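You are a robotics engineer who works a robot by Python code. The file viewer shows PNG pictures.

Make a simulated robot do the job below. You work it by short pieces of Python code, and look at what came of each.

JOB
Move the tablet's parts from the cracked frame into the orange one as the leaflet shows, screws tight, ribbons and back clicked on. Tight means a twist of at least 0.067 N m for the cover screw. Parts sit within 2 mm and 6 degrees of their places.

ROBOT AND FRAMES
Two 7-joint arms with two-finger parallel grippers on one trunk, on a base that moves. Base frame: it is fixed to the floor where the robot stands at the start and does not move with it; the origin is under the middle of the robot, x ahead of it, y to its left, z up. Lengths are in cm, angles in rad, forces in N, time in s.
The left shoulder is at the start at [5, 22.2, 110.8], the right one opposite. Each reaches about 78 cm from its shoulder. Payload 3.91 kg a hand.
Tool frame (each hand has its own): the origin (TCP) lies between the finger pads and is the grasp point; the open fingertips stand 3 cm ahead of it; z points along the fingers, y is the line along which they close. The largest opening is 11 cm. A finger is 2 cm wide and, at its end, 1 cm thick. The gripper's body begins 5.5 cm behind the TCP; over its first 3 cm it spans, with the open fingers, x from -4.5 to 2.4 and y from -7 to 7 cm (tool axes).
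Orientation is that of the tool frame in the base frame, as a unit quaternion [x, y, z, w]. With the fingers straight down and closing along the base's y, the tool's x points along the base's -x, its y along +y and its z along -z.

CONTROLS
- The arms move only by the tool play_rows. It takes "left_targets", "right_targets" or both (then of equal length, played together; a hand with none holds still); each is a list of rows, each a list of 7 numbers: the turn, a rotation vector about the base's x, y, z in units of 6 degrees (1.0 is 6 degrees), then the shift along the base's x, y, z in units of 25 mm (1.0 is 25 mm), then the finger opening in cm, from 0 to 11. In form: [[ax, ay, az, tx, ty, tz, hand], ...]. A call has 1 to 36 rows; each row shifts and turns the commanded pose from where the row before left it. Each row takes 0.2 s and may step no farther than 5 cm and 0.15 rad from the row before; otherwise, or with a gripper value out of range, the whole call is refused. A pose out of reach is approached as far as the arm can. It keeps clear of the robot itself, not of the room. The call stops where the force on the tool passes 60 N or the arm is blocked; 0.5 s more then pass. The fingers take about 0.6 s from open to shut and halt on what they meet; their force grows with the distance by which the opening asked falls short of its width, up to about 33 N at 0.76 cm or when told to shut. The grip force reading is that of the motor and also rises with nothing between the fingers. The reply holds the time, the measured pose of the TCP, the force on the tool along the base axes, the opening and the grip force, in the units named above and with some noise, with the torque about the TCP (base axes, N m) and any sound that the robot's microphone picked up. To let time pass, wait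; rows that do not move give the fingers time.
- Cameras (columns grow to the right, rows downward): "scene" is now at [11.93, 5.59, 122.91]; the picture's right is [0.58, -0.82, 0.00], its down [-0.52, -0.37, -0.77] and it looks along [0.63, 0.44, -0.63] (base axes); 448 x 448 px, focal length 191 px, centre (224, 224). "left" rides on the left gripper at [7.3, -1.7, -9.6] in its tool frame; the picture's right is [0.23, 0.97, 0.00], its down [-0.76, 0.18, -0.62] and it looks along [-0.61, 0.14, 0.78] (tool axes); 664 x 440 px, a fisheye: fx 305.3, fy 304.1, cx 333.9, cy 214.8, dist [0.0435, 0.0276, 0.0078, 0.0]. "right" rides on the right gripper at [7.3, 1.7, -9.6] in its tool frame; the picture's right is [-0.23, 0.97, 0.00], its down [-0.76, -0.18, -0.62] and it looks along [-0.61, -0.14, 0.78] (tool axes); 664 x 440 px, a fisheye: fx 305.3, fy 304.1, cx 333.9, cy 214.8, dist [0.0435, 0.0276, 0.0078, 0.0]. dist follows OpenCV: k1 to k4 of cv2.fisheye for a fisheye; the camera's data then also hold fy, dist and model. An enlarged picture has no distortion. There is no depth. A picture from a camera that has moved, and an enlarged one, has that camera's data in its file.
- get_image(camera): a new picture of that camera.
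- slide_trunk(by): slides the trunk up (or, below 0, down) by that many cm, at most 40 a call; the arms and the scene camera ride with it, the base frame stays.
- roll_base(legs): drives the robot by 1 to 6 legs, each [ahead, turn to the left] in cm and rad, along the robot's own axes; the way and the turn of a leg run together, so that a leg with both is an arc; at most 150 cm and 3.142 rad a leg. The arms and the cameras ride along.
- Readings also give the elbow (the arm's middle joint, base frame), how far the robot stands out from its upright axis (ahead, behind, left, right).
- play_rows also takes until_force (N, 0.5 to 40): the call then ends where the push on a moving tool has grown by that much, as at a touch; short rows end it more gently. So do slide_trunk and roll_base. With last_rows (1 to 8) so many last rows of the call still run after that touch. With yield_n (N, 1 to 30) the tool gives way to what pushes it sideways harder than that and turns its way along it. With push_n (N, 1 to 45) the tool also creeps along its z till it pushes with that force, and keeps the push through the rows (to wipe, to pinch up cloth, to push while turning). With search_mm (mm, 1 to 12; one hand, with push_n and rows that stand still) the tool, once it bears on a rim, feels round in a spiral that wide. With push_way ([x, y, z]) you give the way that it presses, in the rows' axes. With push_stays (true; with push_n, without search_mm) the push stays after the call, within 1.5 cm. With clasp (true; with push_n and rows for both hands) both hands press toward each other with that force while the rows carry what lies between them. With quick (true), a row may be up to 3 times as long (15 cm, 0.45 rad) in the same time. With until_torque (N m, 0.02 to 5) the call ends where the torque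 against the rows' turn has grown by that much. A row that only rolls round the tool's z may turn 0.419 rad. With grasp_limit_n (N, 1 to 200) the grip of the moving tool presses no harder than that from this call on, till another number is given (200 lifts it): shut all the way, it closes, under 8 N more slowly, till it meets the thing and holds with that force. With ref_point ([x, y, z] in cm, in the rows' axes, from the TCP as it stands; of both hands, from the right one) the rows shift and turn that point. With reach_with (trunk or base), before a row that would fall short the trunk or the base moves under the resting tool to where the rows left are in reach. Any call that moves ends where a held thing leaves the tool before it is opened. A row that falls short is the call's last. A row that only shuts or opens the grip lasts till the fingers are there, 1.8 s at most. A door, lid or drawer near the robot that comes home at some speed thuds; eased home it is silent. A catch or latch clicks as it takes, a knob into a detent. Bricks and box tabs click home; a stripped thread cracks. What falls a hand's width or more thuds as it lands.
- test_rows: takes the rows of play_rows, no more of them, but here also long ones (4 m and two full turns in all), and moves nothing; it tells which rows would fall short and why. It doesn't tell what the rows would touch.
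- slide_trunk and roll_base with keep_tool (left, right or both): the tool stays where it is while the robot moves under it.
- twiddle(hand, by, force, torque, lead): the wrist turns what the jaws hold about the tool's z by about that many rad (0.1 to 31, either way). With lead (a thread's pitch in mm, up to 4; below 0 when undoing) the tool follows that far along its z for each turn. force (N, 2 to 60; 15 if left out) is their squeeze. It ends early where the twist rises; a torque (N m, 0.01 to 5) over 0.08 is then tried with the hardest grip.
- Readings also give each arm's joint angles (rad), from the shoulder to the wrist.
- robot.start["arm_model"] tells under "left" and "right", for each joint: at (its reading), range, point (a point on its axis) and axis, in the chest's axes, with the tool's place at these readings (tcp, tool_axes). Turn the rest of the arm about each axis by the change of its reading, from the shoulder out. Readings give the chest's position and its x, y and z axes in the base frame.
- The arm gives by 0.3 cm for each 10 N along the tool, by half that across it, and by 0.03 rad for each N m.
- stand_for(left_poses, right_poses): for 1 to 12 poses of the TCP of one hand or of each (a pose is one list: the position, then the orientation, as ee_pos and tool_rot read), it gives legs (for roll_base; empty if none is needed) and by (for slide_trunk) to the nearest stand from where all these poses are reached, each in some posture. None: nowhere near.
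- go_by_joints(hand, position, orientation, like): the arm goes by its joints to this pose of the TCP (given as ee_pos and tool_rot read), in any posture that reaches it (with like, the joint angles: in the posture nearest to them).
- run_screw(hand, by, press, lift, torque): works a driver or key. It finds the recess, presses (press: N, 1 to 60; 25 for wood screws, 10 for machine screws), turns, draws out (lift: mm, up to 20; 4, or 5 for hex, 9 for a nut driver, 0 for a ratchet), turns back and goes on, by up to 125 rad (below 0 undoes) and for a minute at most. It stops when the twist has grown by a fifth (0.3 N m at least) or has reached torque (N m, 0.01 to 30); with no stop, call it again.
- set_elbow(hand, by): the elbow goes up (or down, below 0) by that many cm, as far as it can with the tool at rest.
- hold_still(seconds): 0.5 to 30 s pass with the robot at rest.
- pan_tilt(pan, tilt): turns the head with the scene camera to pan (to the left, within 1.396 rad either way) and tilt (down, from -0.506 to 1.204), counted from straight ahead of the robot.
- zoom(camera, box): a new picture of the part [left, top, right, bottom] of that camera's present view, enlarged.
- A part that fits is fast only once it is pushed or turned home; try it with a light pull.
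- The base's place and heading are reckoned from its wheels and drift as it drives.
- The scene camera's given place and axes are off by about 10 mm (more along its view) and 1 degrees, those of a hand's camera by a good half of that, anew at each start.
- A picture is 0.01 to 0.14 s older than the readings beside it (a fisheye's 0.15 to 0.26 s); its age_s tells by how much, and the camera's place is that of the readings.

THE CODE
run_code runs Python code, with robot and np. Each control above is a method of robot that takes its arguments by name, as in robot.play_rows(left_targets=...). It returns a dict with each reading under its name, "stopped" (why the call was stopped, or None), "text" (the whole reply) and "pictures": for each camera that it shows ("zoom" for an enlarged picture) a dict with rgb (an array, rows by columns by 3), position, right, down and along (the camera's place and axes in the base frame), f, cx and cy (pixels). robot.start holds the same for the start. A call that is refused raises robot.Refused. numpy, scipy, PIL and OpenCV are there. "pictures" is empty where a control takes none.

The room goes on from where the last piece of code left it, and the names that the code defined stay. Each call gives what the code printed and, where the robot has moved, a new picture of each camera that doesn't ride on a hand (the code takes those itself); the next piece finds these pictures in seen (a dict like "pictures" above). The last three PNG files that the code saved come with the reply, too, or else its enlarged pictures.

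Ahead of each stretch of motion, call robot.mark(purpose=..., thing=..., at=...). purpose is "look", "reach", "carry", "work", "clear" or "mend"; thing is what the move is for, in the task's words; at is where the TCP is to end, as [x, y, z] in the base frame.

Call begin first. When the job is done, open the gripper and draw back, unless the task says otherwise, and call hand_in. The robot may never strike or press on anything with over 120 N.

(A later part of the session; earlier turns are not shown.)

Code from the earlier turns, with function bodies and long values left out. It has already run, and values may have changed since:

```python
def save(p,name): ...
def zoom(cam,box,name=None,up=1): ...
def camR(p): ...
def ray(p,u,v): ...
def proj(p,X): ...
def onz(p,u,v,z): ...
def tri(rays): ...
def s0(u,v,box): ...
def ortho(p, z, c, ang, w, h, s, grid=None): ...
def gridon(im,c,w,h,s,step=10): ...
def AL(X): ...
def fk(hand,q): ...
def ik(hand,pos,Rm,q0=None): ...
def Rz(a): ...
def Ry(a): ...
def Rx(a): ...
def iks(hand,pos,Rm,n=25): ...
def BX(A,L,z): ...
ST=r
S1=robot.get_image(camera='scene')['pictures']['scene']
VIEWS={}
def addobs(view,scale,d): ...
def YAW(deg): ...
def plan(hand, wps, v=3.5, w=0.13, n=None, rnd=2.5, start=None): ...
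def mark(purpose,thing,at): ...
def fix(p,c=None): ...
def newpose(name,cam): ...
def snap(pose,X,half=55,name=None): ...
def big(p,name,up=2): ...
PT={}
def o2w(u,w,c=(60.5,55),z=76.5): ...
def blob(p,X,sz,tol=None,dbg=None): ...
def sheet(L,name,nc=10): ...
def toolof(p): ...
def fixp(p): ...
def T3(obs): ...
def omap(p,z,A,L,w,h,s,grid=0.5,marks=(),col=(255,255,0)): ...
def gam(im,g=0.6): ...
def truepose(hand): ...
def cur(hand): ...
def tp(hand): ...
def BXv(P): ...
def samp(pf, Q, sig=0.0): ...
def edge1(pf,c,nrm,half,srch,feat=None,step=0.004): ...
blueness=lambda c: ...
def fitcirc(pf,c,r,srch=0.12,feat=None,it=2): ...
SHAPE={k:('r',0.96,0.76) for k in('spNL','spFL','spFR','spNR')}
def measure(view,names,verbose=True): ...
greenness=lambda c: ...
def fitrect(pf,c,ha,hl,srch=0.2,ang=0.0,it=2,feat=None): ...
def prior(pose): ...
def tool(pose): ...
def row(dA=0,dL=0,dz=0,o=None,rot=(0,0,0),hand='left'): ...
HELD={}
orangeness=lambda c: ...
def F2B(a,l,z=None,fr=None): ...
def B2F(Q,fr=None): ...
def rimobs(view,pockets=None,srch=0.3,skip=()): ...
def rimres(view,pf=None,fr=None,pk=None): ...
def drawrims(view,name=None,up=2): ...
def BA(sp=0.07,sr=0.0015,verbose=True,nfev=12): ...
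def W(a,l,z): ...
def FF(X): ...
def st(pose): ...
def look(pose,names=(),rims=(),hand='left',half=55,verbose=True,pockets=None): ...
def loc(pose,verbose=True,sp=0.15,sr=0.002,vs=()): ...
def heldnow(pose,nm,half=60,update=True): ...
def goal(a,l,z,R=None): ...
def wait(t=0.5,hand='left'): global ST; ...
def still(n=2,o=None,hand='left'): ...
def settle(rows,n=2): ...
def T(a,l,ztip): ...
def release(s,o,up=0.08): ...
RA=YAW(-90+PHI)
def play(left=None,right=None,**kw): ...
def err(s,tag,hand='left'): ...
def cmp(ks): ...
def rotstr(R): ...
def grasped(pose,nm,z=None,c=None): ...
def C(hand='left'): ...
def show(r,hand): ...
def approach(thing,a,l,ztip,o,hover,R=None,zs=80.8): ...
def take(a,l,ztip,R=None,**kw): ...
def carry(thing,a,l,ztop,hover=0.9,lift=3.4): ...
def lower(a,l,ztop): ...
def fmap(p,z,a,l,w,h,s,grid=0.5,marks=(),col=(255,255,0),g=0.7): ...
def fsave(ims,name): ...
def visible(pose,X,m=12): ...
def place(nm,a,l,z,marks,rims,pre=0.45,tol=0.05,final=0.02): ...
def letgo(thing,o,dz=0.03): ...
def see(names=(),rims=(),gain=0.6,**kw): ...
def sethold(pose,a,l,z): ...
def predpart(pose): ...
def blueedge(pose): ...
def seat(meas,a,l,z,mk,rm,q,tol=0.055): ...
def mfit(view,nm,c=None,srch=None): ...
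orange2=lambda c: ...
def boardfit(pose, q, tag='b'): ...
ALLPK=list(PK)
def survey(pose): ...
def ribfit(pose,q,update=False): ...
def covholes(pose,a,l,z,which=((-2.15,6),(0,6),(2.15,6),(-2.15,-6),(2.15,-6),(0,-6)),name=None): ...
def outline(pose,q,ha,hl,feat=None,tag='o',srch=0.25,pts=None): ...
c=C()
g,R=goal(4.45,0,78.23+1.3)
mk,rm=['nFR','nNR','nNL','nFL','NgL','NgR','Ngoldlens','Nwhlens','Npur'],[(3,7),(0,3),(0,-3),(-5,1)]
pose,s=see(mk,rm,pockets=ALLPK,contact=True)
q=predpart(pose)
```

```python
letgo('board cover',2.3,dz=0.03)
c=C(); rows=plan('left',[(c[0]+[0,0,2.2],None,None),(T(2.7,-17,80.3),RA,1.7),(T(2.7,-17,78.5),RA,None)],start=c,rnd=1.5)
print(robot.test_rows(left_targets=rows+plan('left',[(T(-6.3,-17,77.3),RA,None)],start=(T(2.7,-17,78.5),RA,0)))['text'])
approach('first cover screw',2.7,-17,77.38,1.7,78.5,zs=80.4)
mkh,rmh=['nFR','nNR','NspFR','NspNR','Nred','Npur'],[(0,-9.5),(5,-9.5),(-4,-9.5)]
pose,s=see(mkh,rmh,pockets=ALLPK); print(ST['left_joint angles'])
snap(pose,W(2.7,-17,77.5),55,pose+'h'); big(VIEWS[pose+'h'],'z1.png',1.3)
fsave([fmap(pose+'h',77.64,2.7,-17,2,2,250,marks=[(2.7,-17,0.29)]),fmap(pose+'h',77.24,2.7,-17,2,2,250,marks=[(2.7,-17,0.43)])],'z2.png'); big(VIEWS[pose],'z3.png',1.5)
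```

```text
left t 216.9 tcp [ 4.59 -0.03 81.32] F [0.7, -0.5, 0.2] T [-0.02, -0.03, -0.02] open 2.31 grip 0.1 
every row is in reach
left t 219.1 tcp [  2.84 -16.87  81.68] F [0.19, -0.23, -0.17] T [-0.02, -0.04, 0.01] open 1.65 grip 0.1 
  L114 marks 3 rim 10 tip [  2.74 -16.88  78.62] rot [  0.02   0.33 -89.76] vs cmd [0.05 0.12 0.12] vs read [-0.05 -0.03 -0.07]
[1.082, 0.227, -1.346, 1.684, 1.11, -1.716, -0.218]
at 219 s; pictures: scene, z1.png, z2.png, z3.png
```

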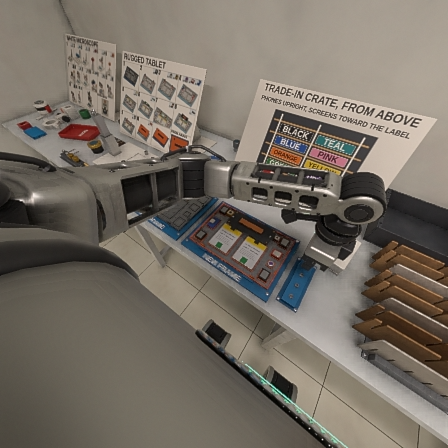

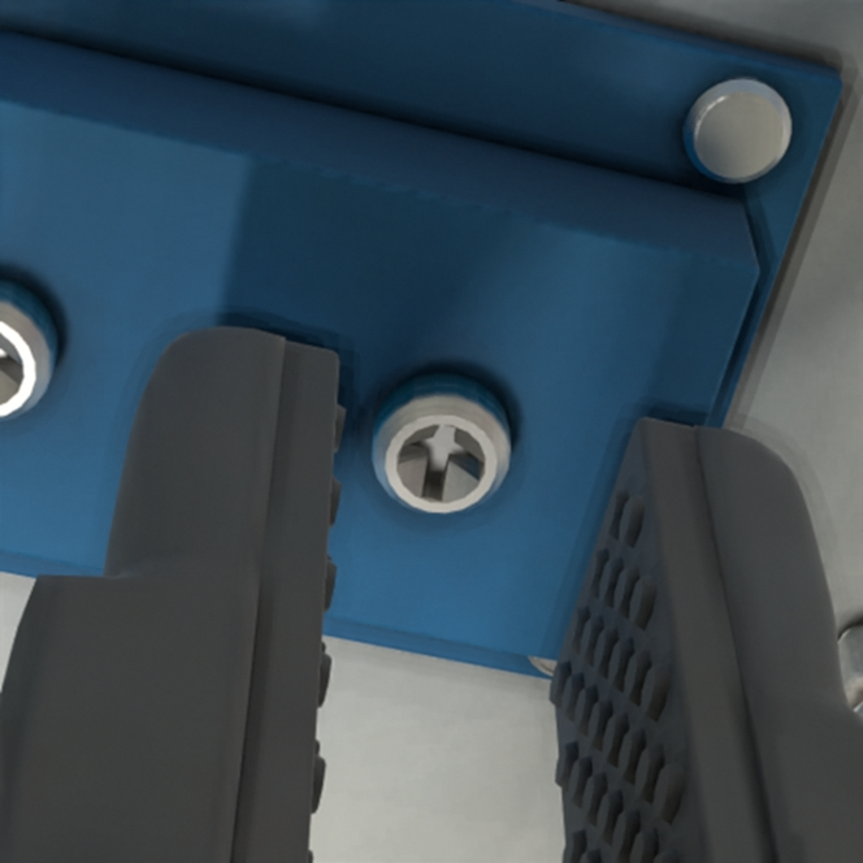

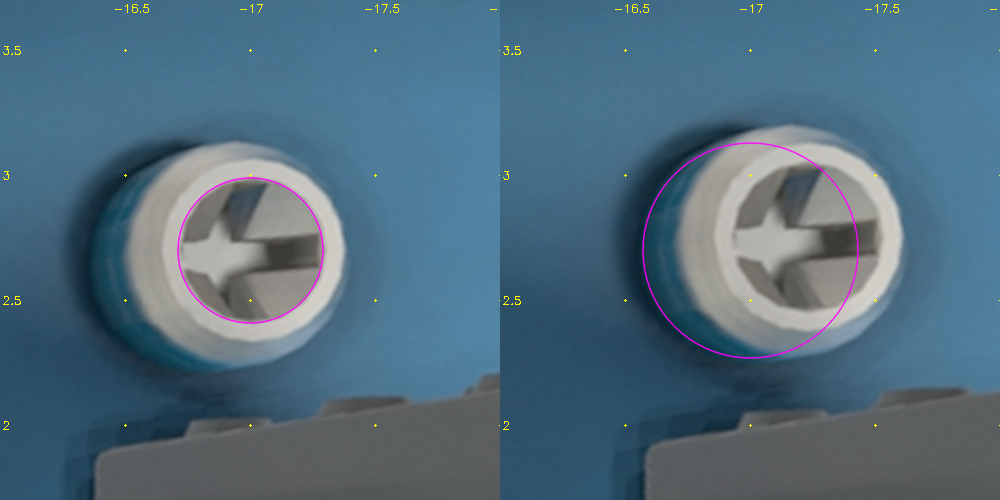

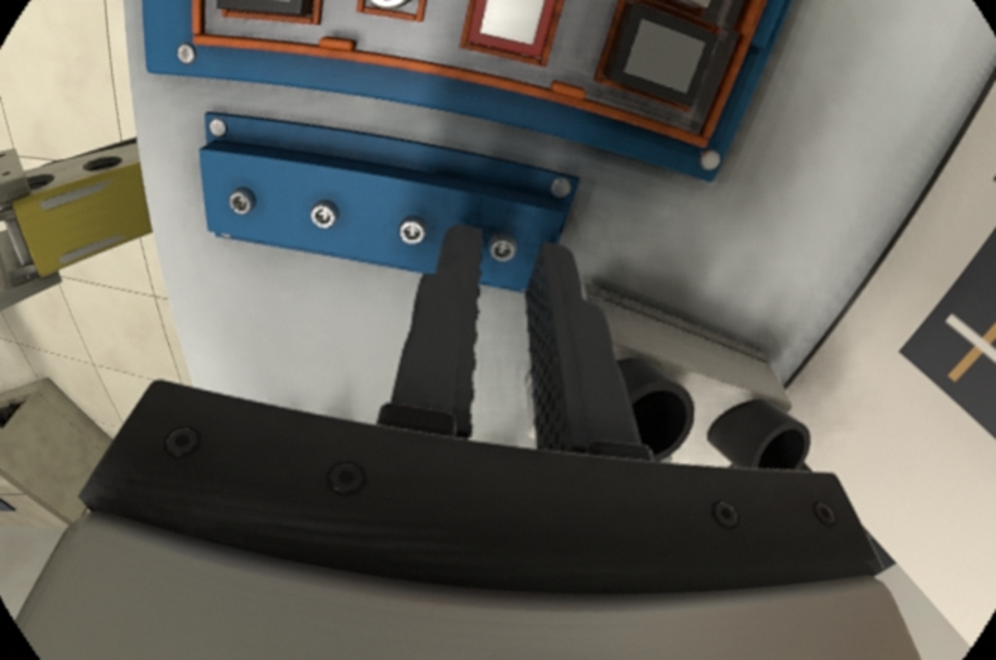

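```python
X,e=tri([ray(fixp(VIEWS[pose]),655/1.5,417/1.5),ray(fixp(dict(S1,cam='scene',pose='S1')),331.5,246)]); print('tube top',FF(X),e)
assert X[2]<84.8
PT['scr']=W(2.7,-17,77.64); SHAPE['scr']=('c',0.285)
def scrfit(pose,q,update=False):
    snap(pose,W(*q),55,pose+'h'); f=fitcirc(fixp(VIEWS[pose+'h']),F2B(*q),0.285,0.075,None,3)
    if f is None: print('screw not found'); return np.array(q)
    qq=FF(BXv(f[0])); print('screw',qq.round(3),'r',round(f[1],3),'pred',np.round(q,3))
    if update:
        p,R=tool(pose); HELD.clear(); HELD['p']=R.T@(BXv(f[0])-p); HELD['yaw']=90.0; print('held',HELD['p'].round(3))
    return qq
take(2.7,-17,77.38,grasp_limit_n=15)
pose,s=see(mkh,rmh,pockets=ALLPK,contact=True); scrfit(pose,(2.7,-17,77.64),True); big(VIEWS[pose+'h'],'z1.png',1)
mark('carry','first cover screw',T(6.6,6,78.6))
play(settle(plan('left',[(C()[0]+[0,0,1.8],None,None)],v=0.6,start=C())))
pose,s=see(mkh,rmh,pockets=ALLPK); q=scrfit(pose,predpart(pose)); big(VIEWS[pose+'h'],'z2.png',1.3)
newpose('S8','scene'); big(snap('S8',W(*q),37),'z3.png',2)
```

```text
tube top [  8.331 -19.505  81.605] [0.009577414596145584, 0.009577414596159548]
left t 220.2 tcp [  2.7  -16.94  80.44] F [0.8, -0.7, -0.2] T [0.0, 0.0, -0.04] open 1.65 grip 0.1 
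left t 221.2 tcp [  2.74 -16.92  80.45] F [0.69, -0.1, 0.45] T [-0.01, -0.06, 0.0] open 0.83 grip 21.8 
  L115 marks 3 rim 9 tip [  2.62 -16.9   77.36] rot [  0.29  -0.08 -89.76] vs cmd [-0.09  0.09 -0.02] vs read [-0.09 -0.06 -0.12]
screw [  2.685 -17.028  77.64 ] r 0.305 pred [  2.7  -17.    77.64]
held [-0.13   0.068  2.718]
left t 222.7 tcp [  2.68 -17.14  82.09] F [-0.24, 0.27, 0.13] T [-0.02, 0.02, 0.0] open 0.83 grip 21.6 
  L116 marks 3 rim 10 tip [  2.63 -17.05  79.02] rot [  0.27  -0.02 -89.8 ] vs cmd [-0.07 -0.06 -0.16] vs read [-0.07  0.04 -0.08]
screw [  2.687 -17.148  79.302] r 0.301 pred [  2.699 -17.18   79.302]
at 223 s; pictures: scene, z1.png, z2.png, z3.png
```

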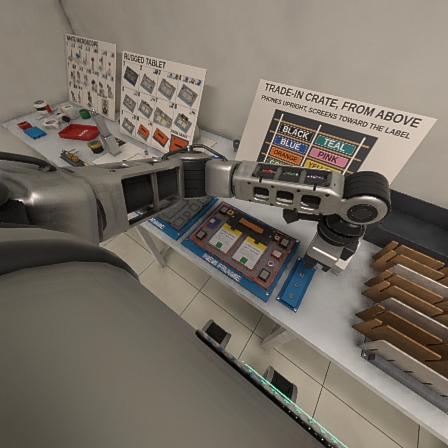

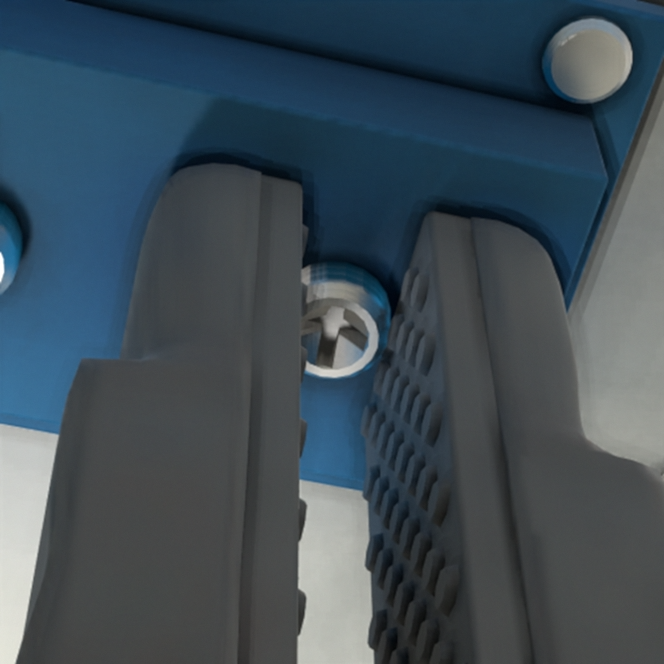

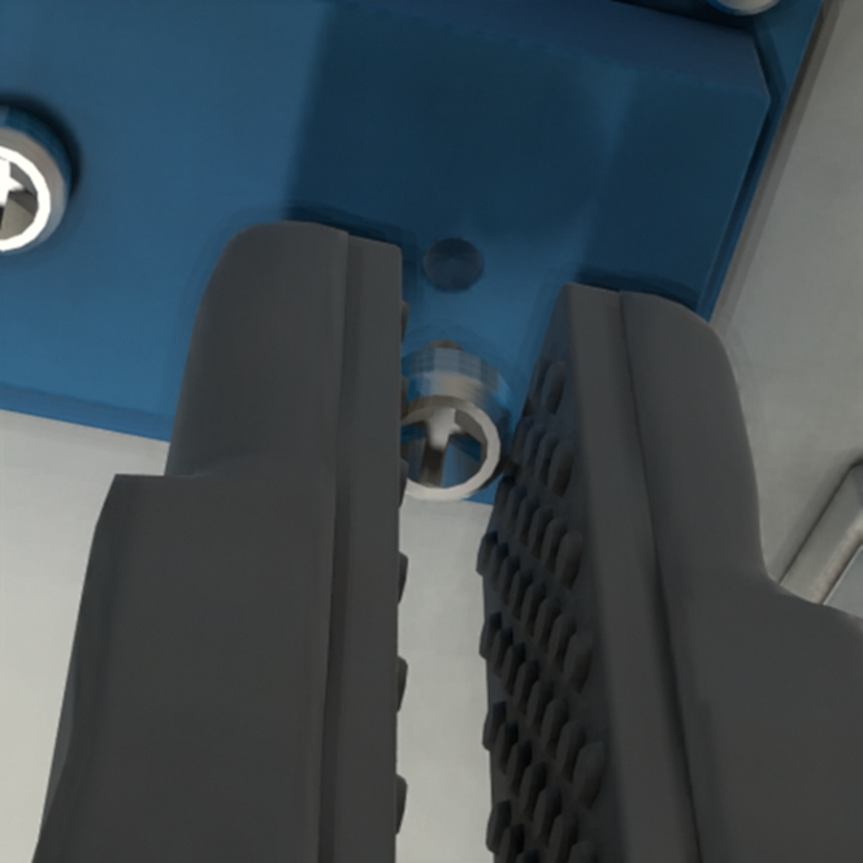

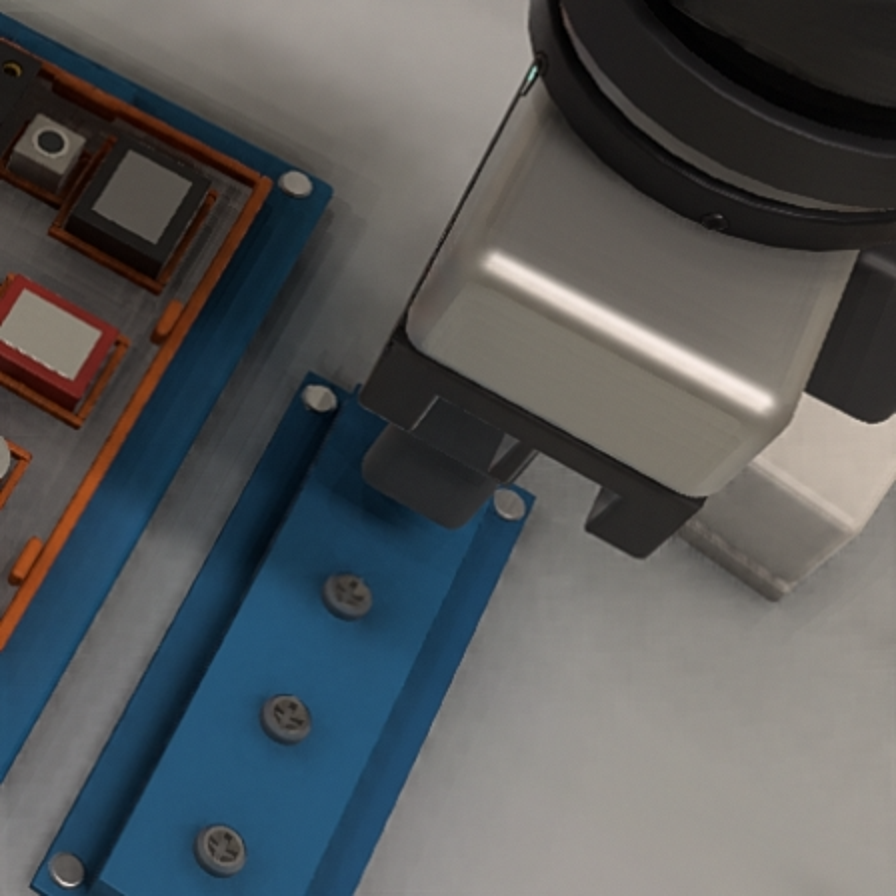

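```python
p,R=tool(pose); c0=FF(p+R@np.array([-0.1,0,2.718])); print(c0)
fsave([fmap(pose+'h',q[2],q[0],q[1],2,2,300,marks=[(q[0],q[1],0.285),(q[0],q[1],0.365)],g=0.6),fmap(pose+'h',q[2],q[0],q[1],2,2,300,marks=[(c0[0],c0[1],0.285),(c0[0],c0[1],0.365)],g=0.6)],'z1.png')
fsave([fmap(pose+'h',q[2]-1.0,q[0],q[1],2,2,300,marks=[(c0[0],c0[1],0.15)],g=0.6),fmap(pose+'h',77.24,2.7,-17,2,2,300,marks=[(2.7,-17,0.2)],g=0.6)],'z2.png')
```

```text
[  2.631 -17.15   79.302]
at 223 s; pictures: z1.png, z2.png
```

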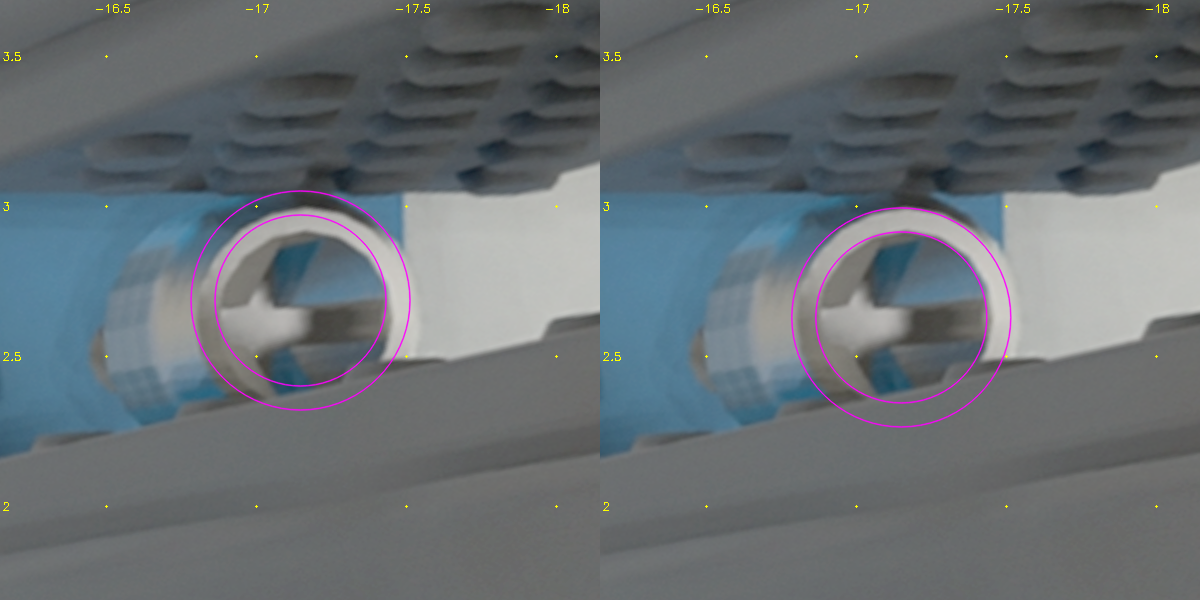

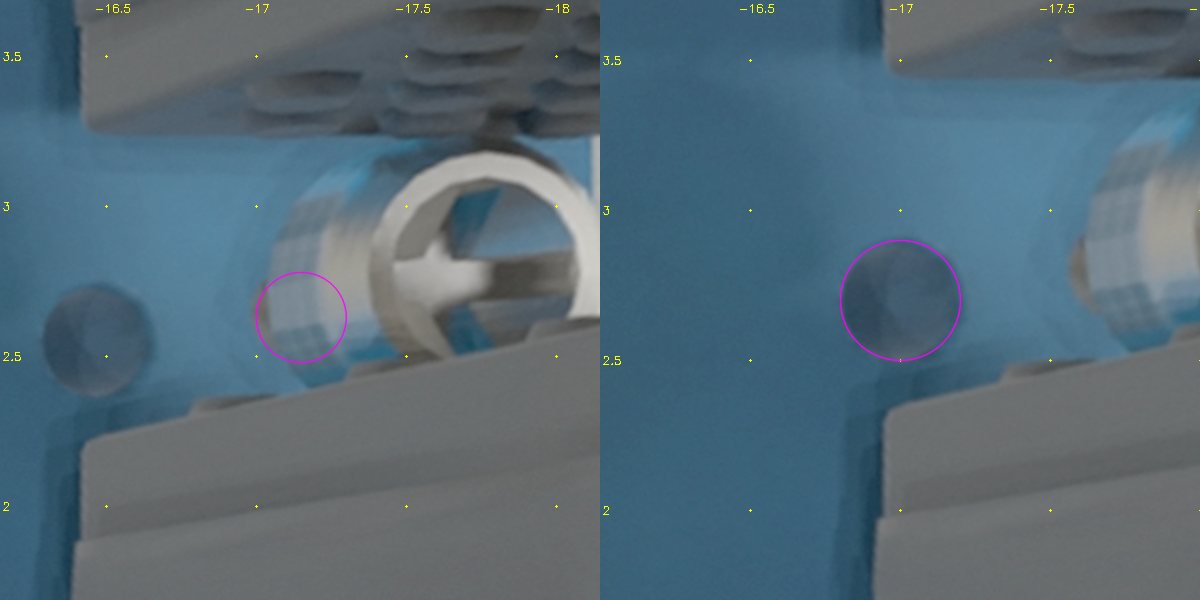

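```python
HELD.clear(); HELD['p']=np.array([-0.105,-0.005,2.718]); HELD['yaw']=90.0
c=C(); g,R=goal(6.6,6,80.0); mark('carry','first cover screw',g-[0,0,1])
play(settle(plan('left',[(c[0]+[0,0,2.2],None,None),(g+[0,0,1.5],R,None),(g,R,None)],v=3,start=c,rnd=1.4)))
mkL,rmL=['nFL','nNL','NgL','NgR','Ngoldlens','NspFL','NspNL'],[(0,9),(5,9),(-4,6),(0,0)]
pose,s=see(mkL,rmL,pockets=ALLPK); q=predpart(pose); print(q.round(3)); survey(pose)
def scrview(pose,a,l,name='z1.png'):
    q=predpart(pose); snap(pose,W(a,l,78.6),55,pose+'h')
    fsave([fmap(pose+'h',78.22,a,l,2.2,2.2,200,marks=[(a,l,0.2)],g=0.6),fmap(pose+'h',q[2],a,l,2.2,2.2,200,marks=[(q[0],q[1],0.285),(q[0],q[1],0.365)],g=0.6),fmap(pose+'h',q[2]-1.0,a,l,2.2,2.2,200,marks=[(q[0],q[1],0.15)],g=0.6)],name); return q
scrview(pose,6.6,6,'z2.png')
lower(6.6,6,79.42)
pose,s=see(mkL,rmL,pockets=ALLPK); q=scrview(pose,6.6,6); print(q.round(3))
```

```text
left t 225.4 tcp [ 6.59  6.27 82.64] F [0.15, 0.5, -0.45] T [0.01, 0.01, 0.04] open 0.83 grip 21.7 
  L117 marks 5 rim 12 tip [ 6.6   6.21 79.64] rot [ -0.2    0.22 -89.84] vs cmd [ 0.    0.12 -0.08] vs read [ 0.03 -0.04 -0.05]
[ 6.591  6.109 79.924]
  survey NgL [-5.3    3.801] | NgR [-5.243 -3.858] | Ngoldlens [5.5   7.638] | NspNL [-5.543  9.811] | NspFL [5.47  9.828]
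left t 226.3 tcp [ 6.47  5.99 82.17] F [0.08, -0.19, 0.02] T [0.01, -0.02, 0.02] open 0.83 grip 21.5 
  L118 marks 5 rim 13 tip [ 6.6   6.06 79.13] rot [ -0.09   0.13 -89.82] vs cmd [-0.   -0.04 -0.01] vs read [ 0.12  0.03 -0.07]
[ 6.593  5.96  79.409]
at 226 s; pictures: scene, z2.png, z1.png
```

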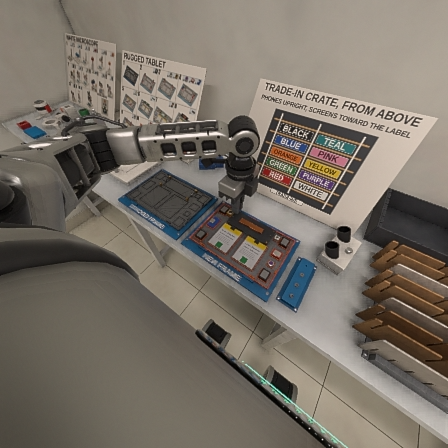

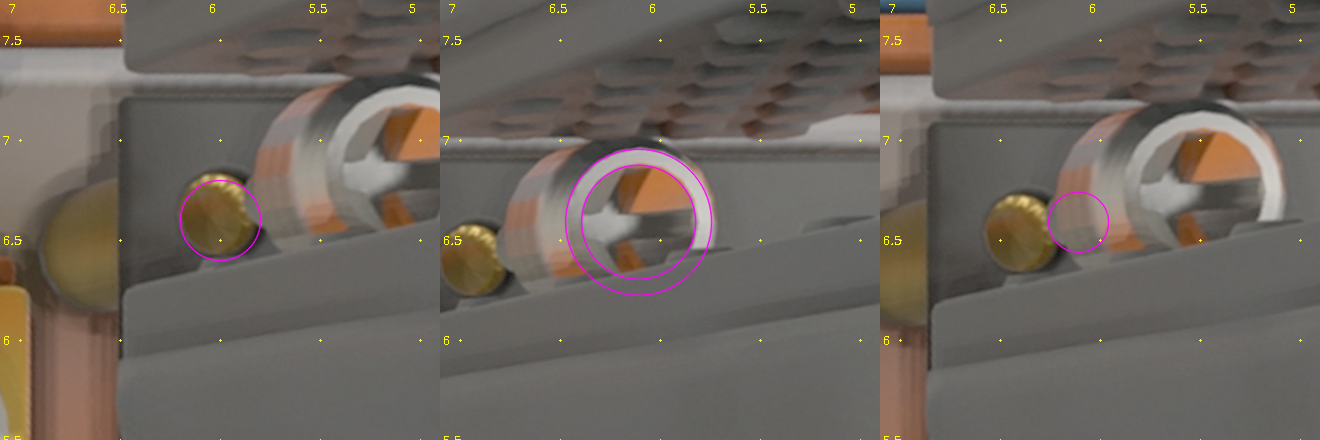

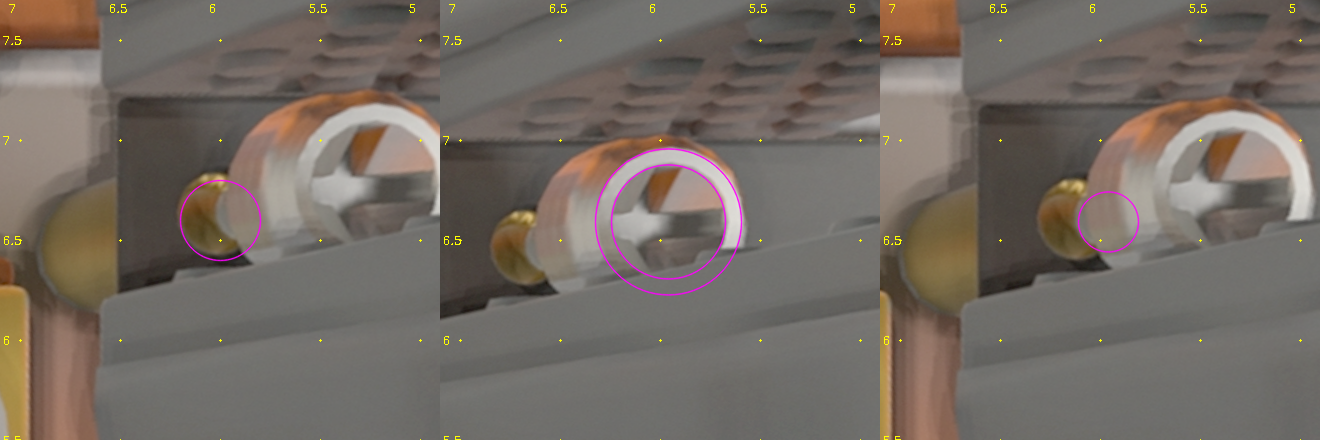

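```python
lower(6.61,6.0,79.02)
pose,s=see(mkL,rmL,pockets=ALLPK,contact=True); q=scrview(pose,6.6,6); print(q.round(3))
```

```text
left t 227.2 tcp [ 6.68  6.1  81.87] F [-0.52, -0.3, 0.1] T [-0.03, 0.0, 0.03] open 0.83 grip 21.5 
  L119 marks 5 rim 13 tip [ 6.63  6.11 78.73] rot [ -0.08   0.26 -89.88] vs cmd [ 0.02  0.01 -0.  ] vs read [ 0.01  0.03 -0.14]
[ 6.622  6.008 79.015]
at 227 s; pictures: scene, z1.png
```

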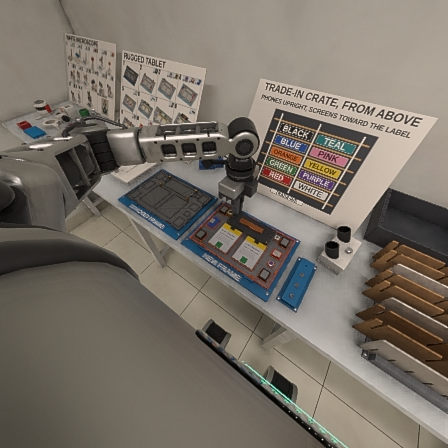

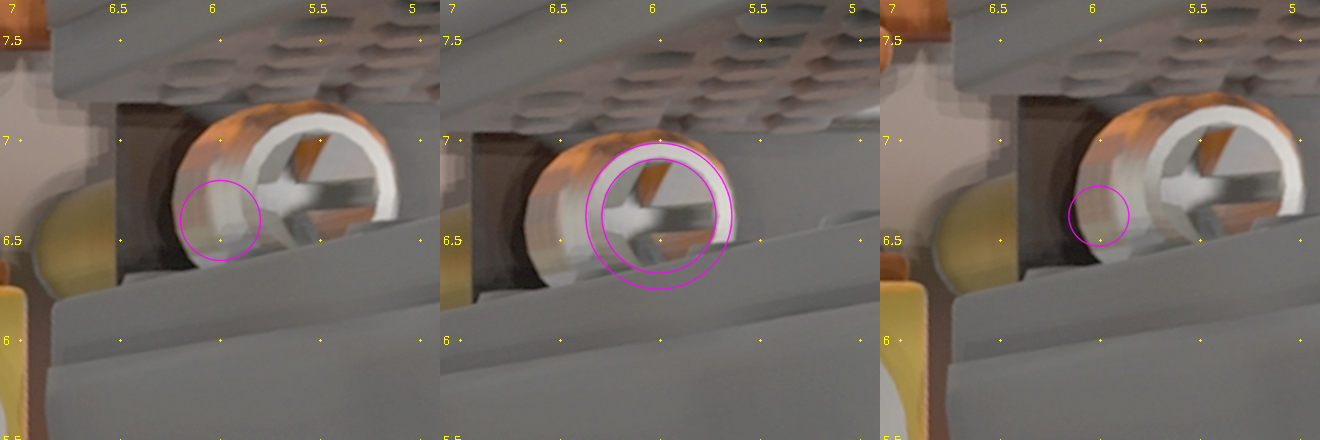

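```python
play(settle([row(0,0,-0.1),row(0,0,-0.1)]))
pose,s=see(mkL,rmL,pockets=ALLPK,contact=True); q=scrview(pose,6.6,6); print(q.round(3))
```

```text
left t 228.1 tcp [ 6.59  6.09 81.64] F [-0.14, -0.17, -0.51] T [-0.02, 0.02, -0.01] open 0.83 grip 21.2 
  L120 marks 5 rim 13 tip [ 6.62  6.09 78.49] rot [ -0.1    0.23 -89.85] vs cmd [ 0.01 -0.01 -0.05] vs read [ 0.05  0.01 -0.15]
[ 6.613  5.983 78.77 ]
at 228 s; pictures: scene, z1.png
```

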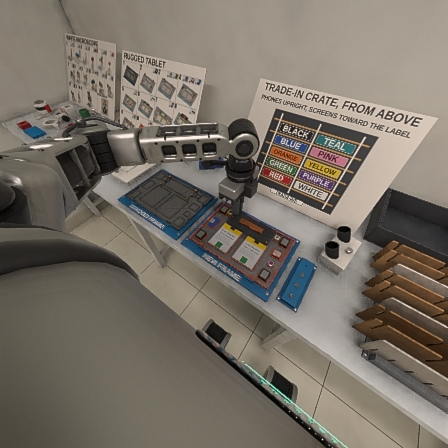

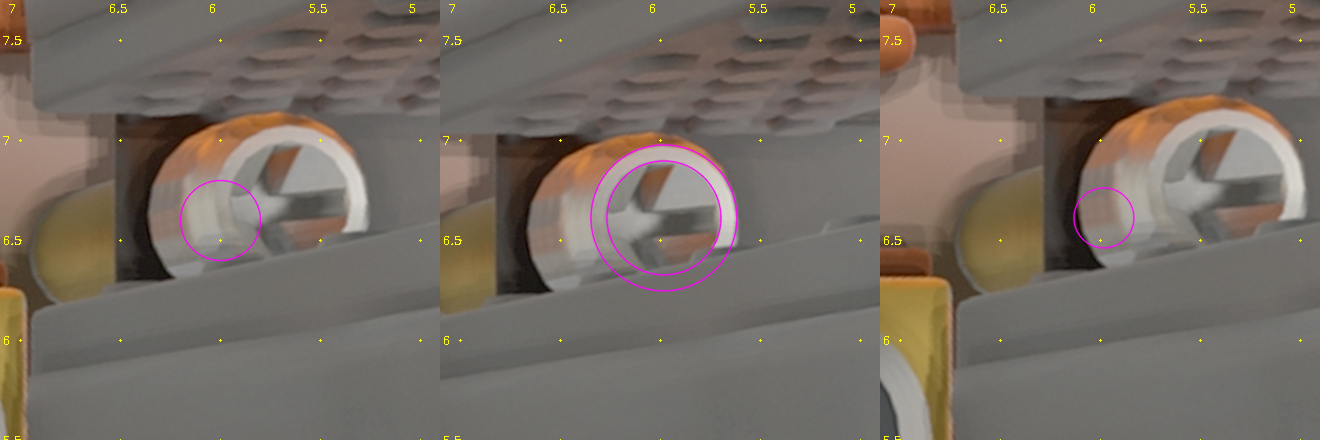

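```python
play(settle([row(0,0,-0.12)]))
pose,s=see(mkL,rmL,pockets=ALLPK,contact=True); q=scrview(pose,6.6,6); print(q.round(3))
```

```text
left t 228.8 tcp [ 6.58  6.08 81.63] F [-0.58, 0.42, 2.18] T [0.02, 0.02, -0.01] open 0.83 grip 21.3 
  L121 marks 5 rim 13 tip [ 6.62  6.09 78.49] rot [ -0.07   0.21 -89.82] vs cmd [ 0.01 -0.02  0.07] vs read [ 0.06  0.02 -0.14]
[ 6.614  5.982 78.77 ]
at 229 s; pictures: scene, z1.png
```

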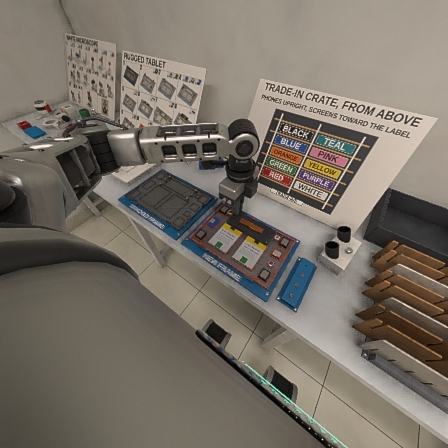

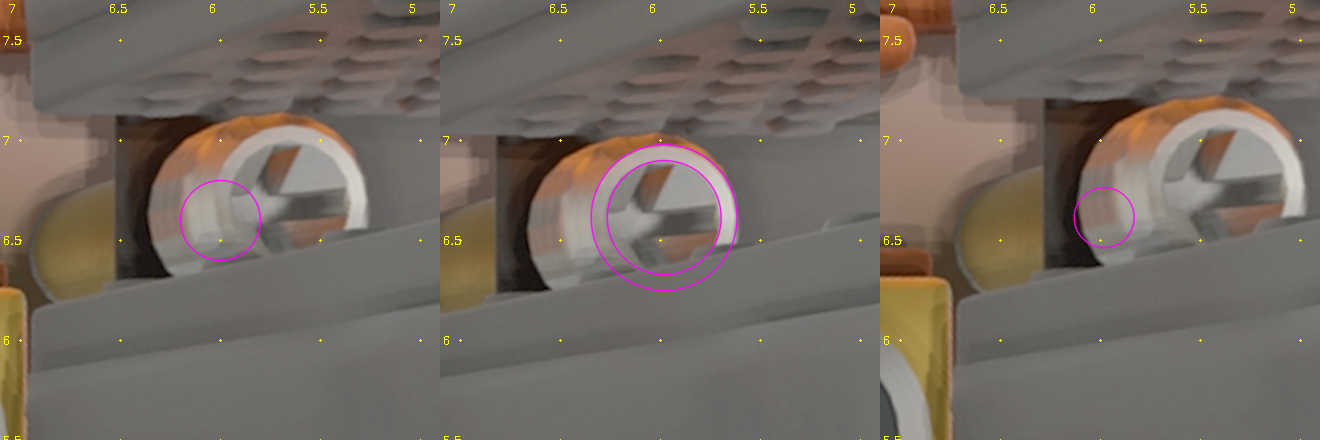

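```python
def getscrew(name,a):
    approach(name,a,-17,77.38,1.7,78.4,zs=80.6)
    pose,s=see(mkh,rmh,pockets=ALLPK)
    take(a,-17,77.38)
    pose,s=see(mkh,rmh,pockets=ALLPK,contact=True)
    p,R=tool(pose); h=R.T@(W(a,-17,77.64)-p); print('held',h.round(3)); HELD.clear(); HELD['p']=np.array([h[0],-0.005,h[2]]); HELD['yaw']=90.0
    big(snap(pose,W(a,-17,77.6),55),'z3.png',0.8)
def toscrew(name,a,l,mk,rm):
    c=C(); g,R=goal(a,l,80.0); mark('carry',name,g-[0,0,1.2])
    u=c[0].copy(); u[2]=g[2]+1.3
    play(settle(plan('left',[(c[0]+[0,0,1.0],None,None),(u,None,None),(g+[0,0,1.3],R,None),(g,R,None)],v=2.8,start=c,rnd=1.3)))
    pose,s=see(mk,rm,pockets=ALLPK); q=scrview(pose,a,l,'z2.png'); print(q.round(3))
    lower(a,l,79.42)
    pose,s=see(mk,rm,pockets=ALLPK); q=scrview(pose,a,l); print(q.round(3)); return pose,q
letgo('first cover screw',1.6,dz=0.1)
getscrew('second cover screw',-0.3)
pose,q=toscrew('second cover screw',2.31,6.0,mkL,rmL)
newpose('S9','scene')
```

```text
left t 229.3 tcp [ 6.56  6.05 81.45] F [-0.1, -0.1, -0.5] T [0.0, 0.02, 0.0] open 1.59 grip 0.0 
left t 231.8 tcp [ -0.12 -16.98  81.56] F [0.8, -0.51, -0.35] T [0.0, 0.02, 0.0] open 1.73 grip 0.0 
  L122 marks 4 rim 16 tip [ -0.26 -16.83  78.57] rot [  0.16  -0.2  -89.79] vs cmd [0.03 0.16 0.17] vs read [-0.04  0.05 -0.03]
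left t 232.4 tcp [ -0.1  -16.95  81.59] F [-0.02, 0.03, -0.04] T [0.0, -0.01, 0.01] open 1.73 grip 0.0 
  L123 marks 4 rim 16 tip [ -0.26 -16.83  78.58] rot [  0.12  -0.23 -89.82] vs cmd [0.03 0.17 0.18] vs read [-0.05  0.02 -0.05]
left t 233.6 tcp [ -0.22 -17.21  80.33] F [0.2, -0.1, 0.5] T [-0.01, 0.01, 0.01] open 1.73 grip 0.1 
left t 234.6 tcp [ -0.23 -17.22  80.33] F [-0.14, 0.12, -0.12] T [0.01, 0.0, 0.0] open 0.81 grip 22.0 
  L124 marks 3 rim 14 tip [ -0.36 -17.07  77.35] rot [  0.14  -0.23 -89.83] vs cmd [-0.07 -0.08 -0.03] vs read [-0.09  0.06 -0.03]
held [0.074 0.057 2.714]
left t 237.5 tcp [ 2.5   5.91 82.74] F [0.06, 0.24, -0.39] T [0.01, -0.03, 0.01] open 0.81 grip 22.2 
  L125 marks 5 rim 18 tip [ 2.45  5.88 79.73] rot [ -0.08  -0.2  -89.71] vs cmd [ 0.13 -0.04  0.02] vs read [-0.03 -0.02 -0.05]
[ 2.445  5.959 80.017]
left t 238.6 tcp [ 2.48  5.92 82.01] F [0.15, 0.31, -0.15] T [-0.01, 0.01, 0.03] open 0.81 grip 21.9 
  L126 marks 5 rim 15 tip [ 2.35  5.85 79.07] rot [ -0.15  -0.31 -89.72] vs cmd [ 0.02 -0.07 -0.07] vs read [-0.1  -0.05 -0.01]
[ 2.341  5.925 79.351]
at 239 s; pictures: scene, z3.png, z2.png, z1.png
```

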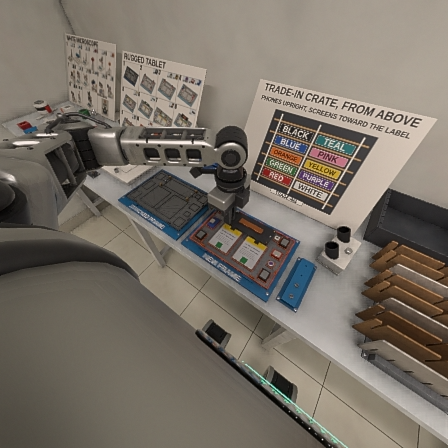

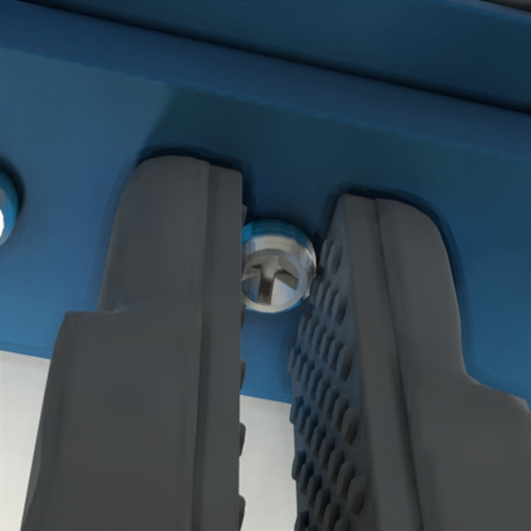

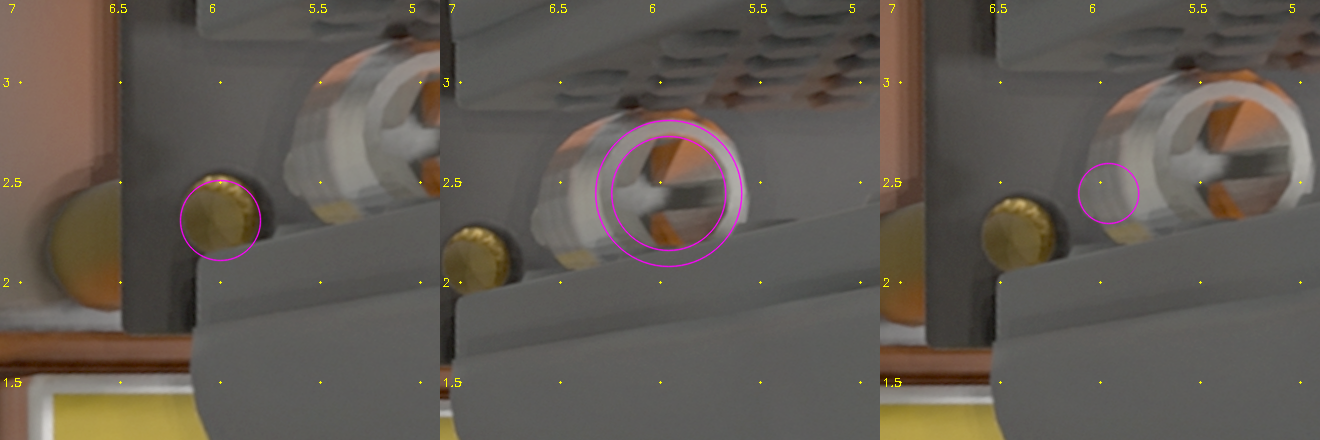

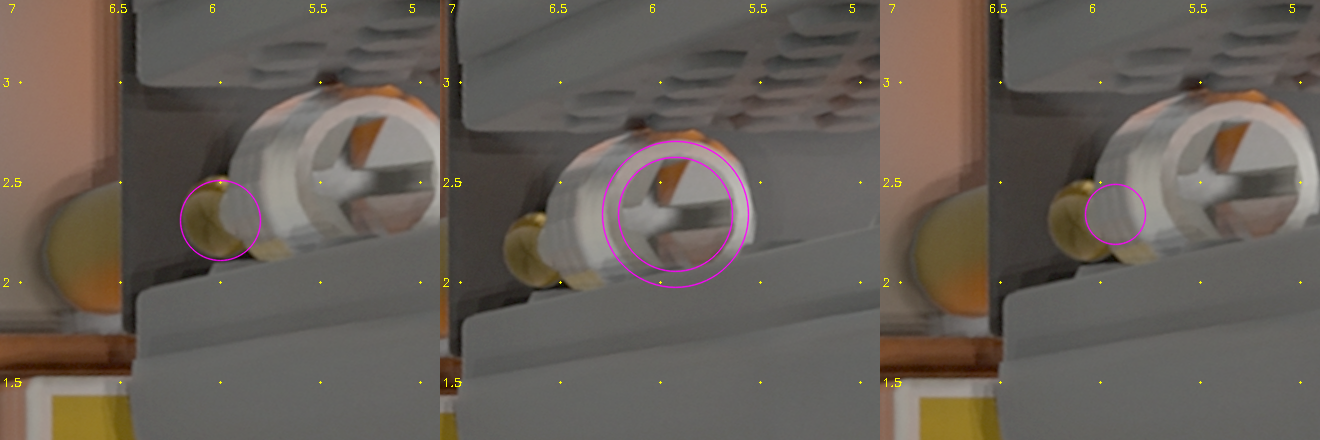

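```python
import inspect
lower(2.31,6.0,78.74)
pose,s=see(mkL,rmL,pockets=ALLPK,contact=True); print(scrview(pose,2.31,6).round(3))
print(ST.keys() if isinstance(ST,dict) else type(ST))
```

```text
left t 239.7 tcp [ 2.19  5.91 81.6 ] F [-0.72, 0.63, 1.15] T [0.04, 0.04, 0.06] open 0.81 grip 21.9 
  L127 marks 5 rim 14 tip [ 2.3   5.91 78.54] rot [ -0.35   0.04 -90.08] vs cmd [-0.01  0.    0.08] vs read [ 0.04  0.01 -0.07]
[ 2.298  5.986 78.821]
dict_keys(['stopped', 'text', 'clock', 'left_ee_pos', 'left_tool_rot', 'left_wrist_force', 'left_mean force', 'left_torque', 'left_opening', 'left_grasp_force', 'left_joint angles', 'left_elbow', 'right_ee_pos', 'right_tool_rot', 'right_wrist_force', 'right_mean force', 'right_torque', 'right_opening', 'right_grasp_force', 'right_joint angles', 'right_elbow', "left joints allow a turn about the tool's z of", 'trunk travel left (down, up)', 'robot x, y, heading', 'stands out', 'chest position', 'chest axes', 'head pan, tilt', 'pictures'])
at 240 s; pictures: scene, z1.png
```

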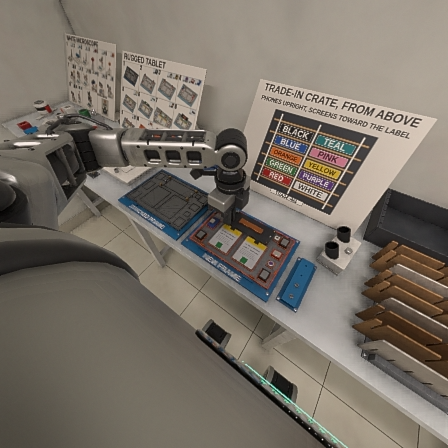

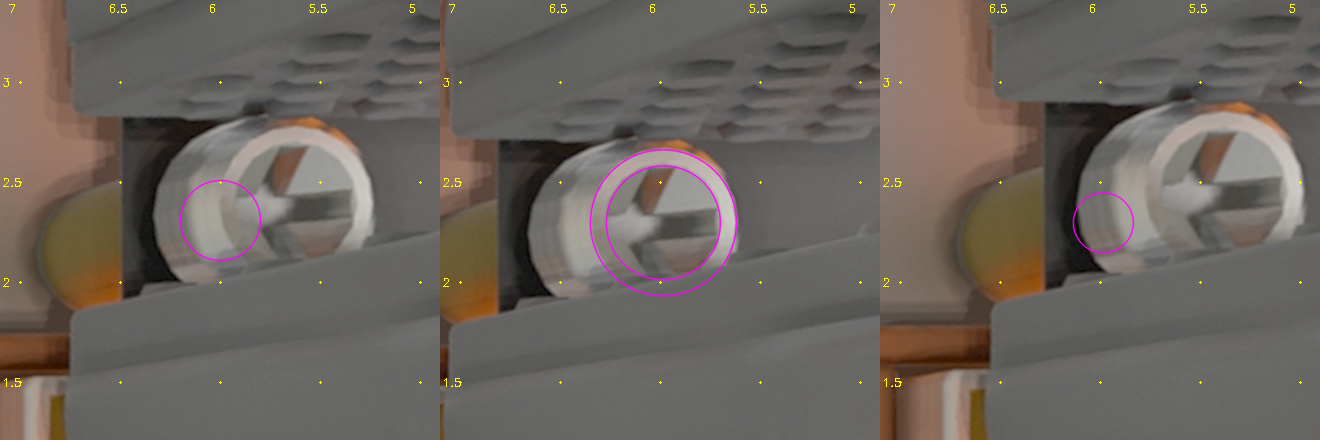

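```python
letgo('second cover screw',1.6,dz=0.05)
name='third cover screw'; a=-3.3
approach(name,a,-17,77.38,1.7,78.4,zs=80.6)
pose,s=see(mkh,rmh,pockets=ALLPK)
snap(pose,W(a,-17,77.6),55,pose+'h')
fsave([fmap(pose+'h',77.64,a,-17,3,3,150,marks=[(a,-17,0.285),(a,-17,0.365)],g=0.6)],'z1.png')
big(seen['scene'],'z2.png',1) if False else None
newpose('Sx','scene'); big(snap('Sx',W(4.4,3,78.5),37),'z2.png',1)
```

```text
left t 240.5 tcp [ 2.26  6.02 81.49] F [-0.4, -0.7, -0.1] T [-0.01, -0.01, 0.02] open 1.59 grip 0.0 
left t 243.0 tcp [ -3.75 -17.04  81.31] F [-0.09, 0.0, -0.57] T [0.02, -0.01, 0.02] open 1.69 grip 0.0 
  L128 marks 5 rim 27 tip [ -3.73 -16.99  78.2 ] rot [  0.31   0.01 -89.92] vs cmd [-0.43 -0.01 -0.2 ] vs read [ 0.01  0.01 -0.11]
left t 243.6 tcp [ -3.75 -17.02  81.32] F [0.32, -0.07, 0.0] T [-0.01, 0.02, -0.01] open 1.69 grip 0.0 
  L129 marks 5 rim 27 tip [ -3.73 -17.    78.2 ] rot [  0.26  -0.01 -89.94] vs cmd [-0.43 -0.02 -0.2 ] vs read [ 0.   -0.01 -0.12]
at 244 s; pictures: scene, z1.png, z2.png
```

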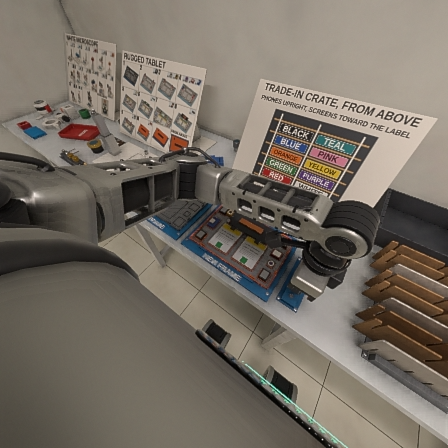

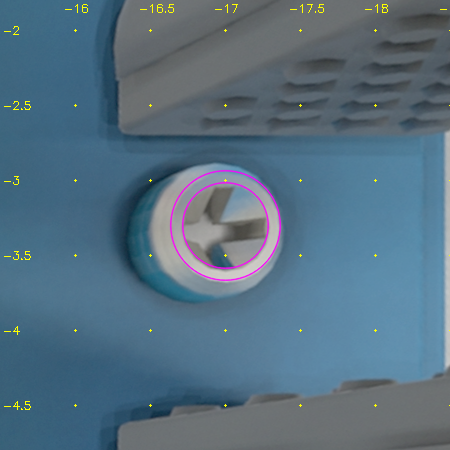

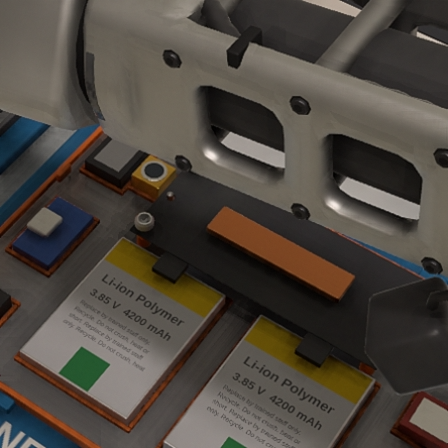

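```python
take(a,-17,77.38)
pose,s=see(mkh,rmh,pockets=ALLPK,contact=True)
p,R=tool(pose); h=R.T@(W(a,-17,77.64)-p); print('held',h.round(3)); HELD.clear(); HELD['p']=np.array([h[0],-0.005,h[2]]); HELD['yaw']=90.0
big(snap(pose,W(a,-17,77.6),55),'z3.png',0.8)
```

```text
left t 244.5 tcp [ -3.06 -17.22  80.33] F [-0.3, 0.8, 0.1] T [0.01, 0.02, -0.01] open 1.71 grip 0.0 
left t 245.7 tcp [ -3.09 -17.2   80.34] F [0.08, -0.07, 0.02] T [-0.04, 0.0, -0.04] open 0.81 grip 13.9 
  L130 marks 5 rim 25 tip [ -3.23 -17.14  77.32] rot [ -0.11  -0.24 -89.92] vs cmd [ 0.05 -0.14 -0.06] vs read [-0.16 -0.03 -0.04]
held [ 0.142 -0.064  2.684]
None (pose, X, m=12)
at 246 s; pictures: scene, z3.png
```

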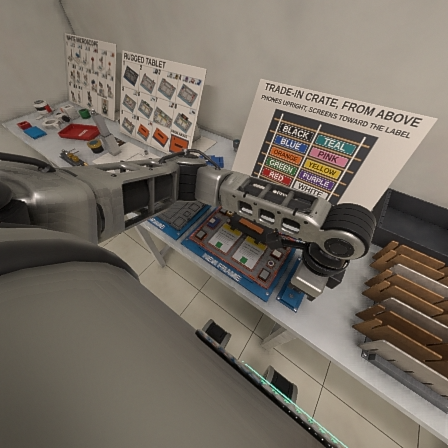

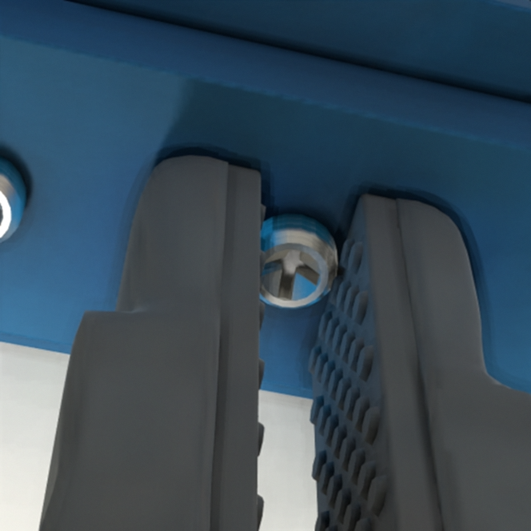

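```python
mkR=['nFR','nNR','NgR','NgL','Nwhlens','Npur','Nred','NspFR','NspNR']; rmR=[(0,-8),(5,-9),(-4,-5),(0,0)]
print(mkL,rmL)
pose,q=toscrew(name,6.6,-6.0,mkR,rmR)
```

```text
['nFL', 'nNL', 'NgL', 'NgR', 'Ngoldlens', 'NspFL', 'NspNL'] [(0, 9), (5, 9), (-4, 6), (0, 0)]
left t 248.0 tcp [ 6.77 -6.18 82.8 ] F [0.1, -0.01, -0.17] T [0.02, 0.02, -0.03] open 0.81 grip 14.2 
  L131 marks 5 rim 12 tip [ 6.76 -6.3  79.79] rot [ -0.25  -0.2  -89.92] vs cmd [ 0.14 -0.15  0.11] vs read [-0.01 -0.04  0.03]
left t 248.6 tcp [ 6.74 -6.2  82.8 ] F [-0.05, 0.05, -0.17] T [0.04, 0.0, 0.0] open 0.81 grip 14.4 
  L132 marks 5 rim 11 tip [ 6.72 -6.31 79.73] rot [ -0.15  -0.2  -89.94] vs cmd [ 0.11 -0.16  0.05] vs read [-0.01 -0.05 -0.02]
[ 6.716 -6.167 80.048]
left t 249.7 tcp [ 6.73 -6.18 82.29] F [0.1, -0.29, -0.42] T [0.0, -0.01, 0.0] open 0.81 grip 14.0 
  L133 marks 5 rim 10 tip [ 6.72 -6.16 79.22] rot [ -0.13  -0.18 -89.94] vs cmd [ 0.11 -0.01  0.11] vs read [-0.02 -0.   -0.01]
[ 6.714 -6.019 79.534]
at 250 s; pictures: scene, z2.png, z1.png
```

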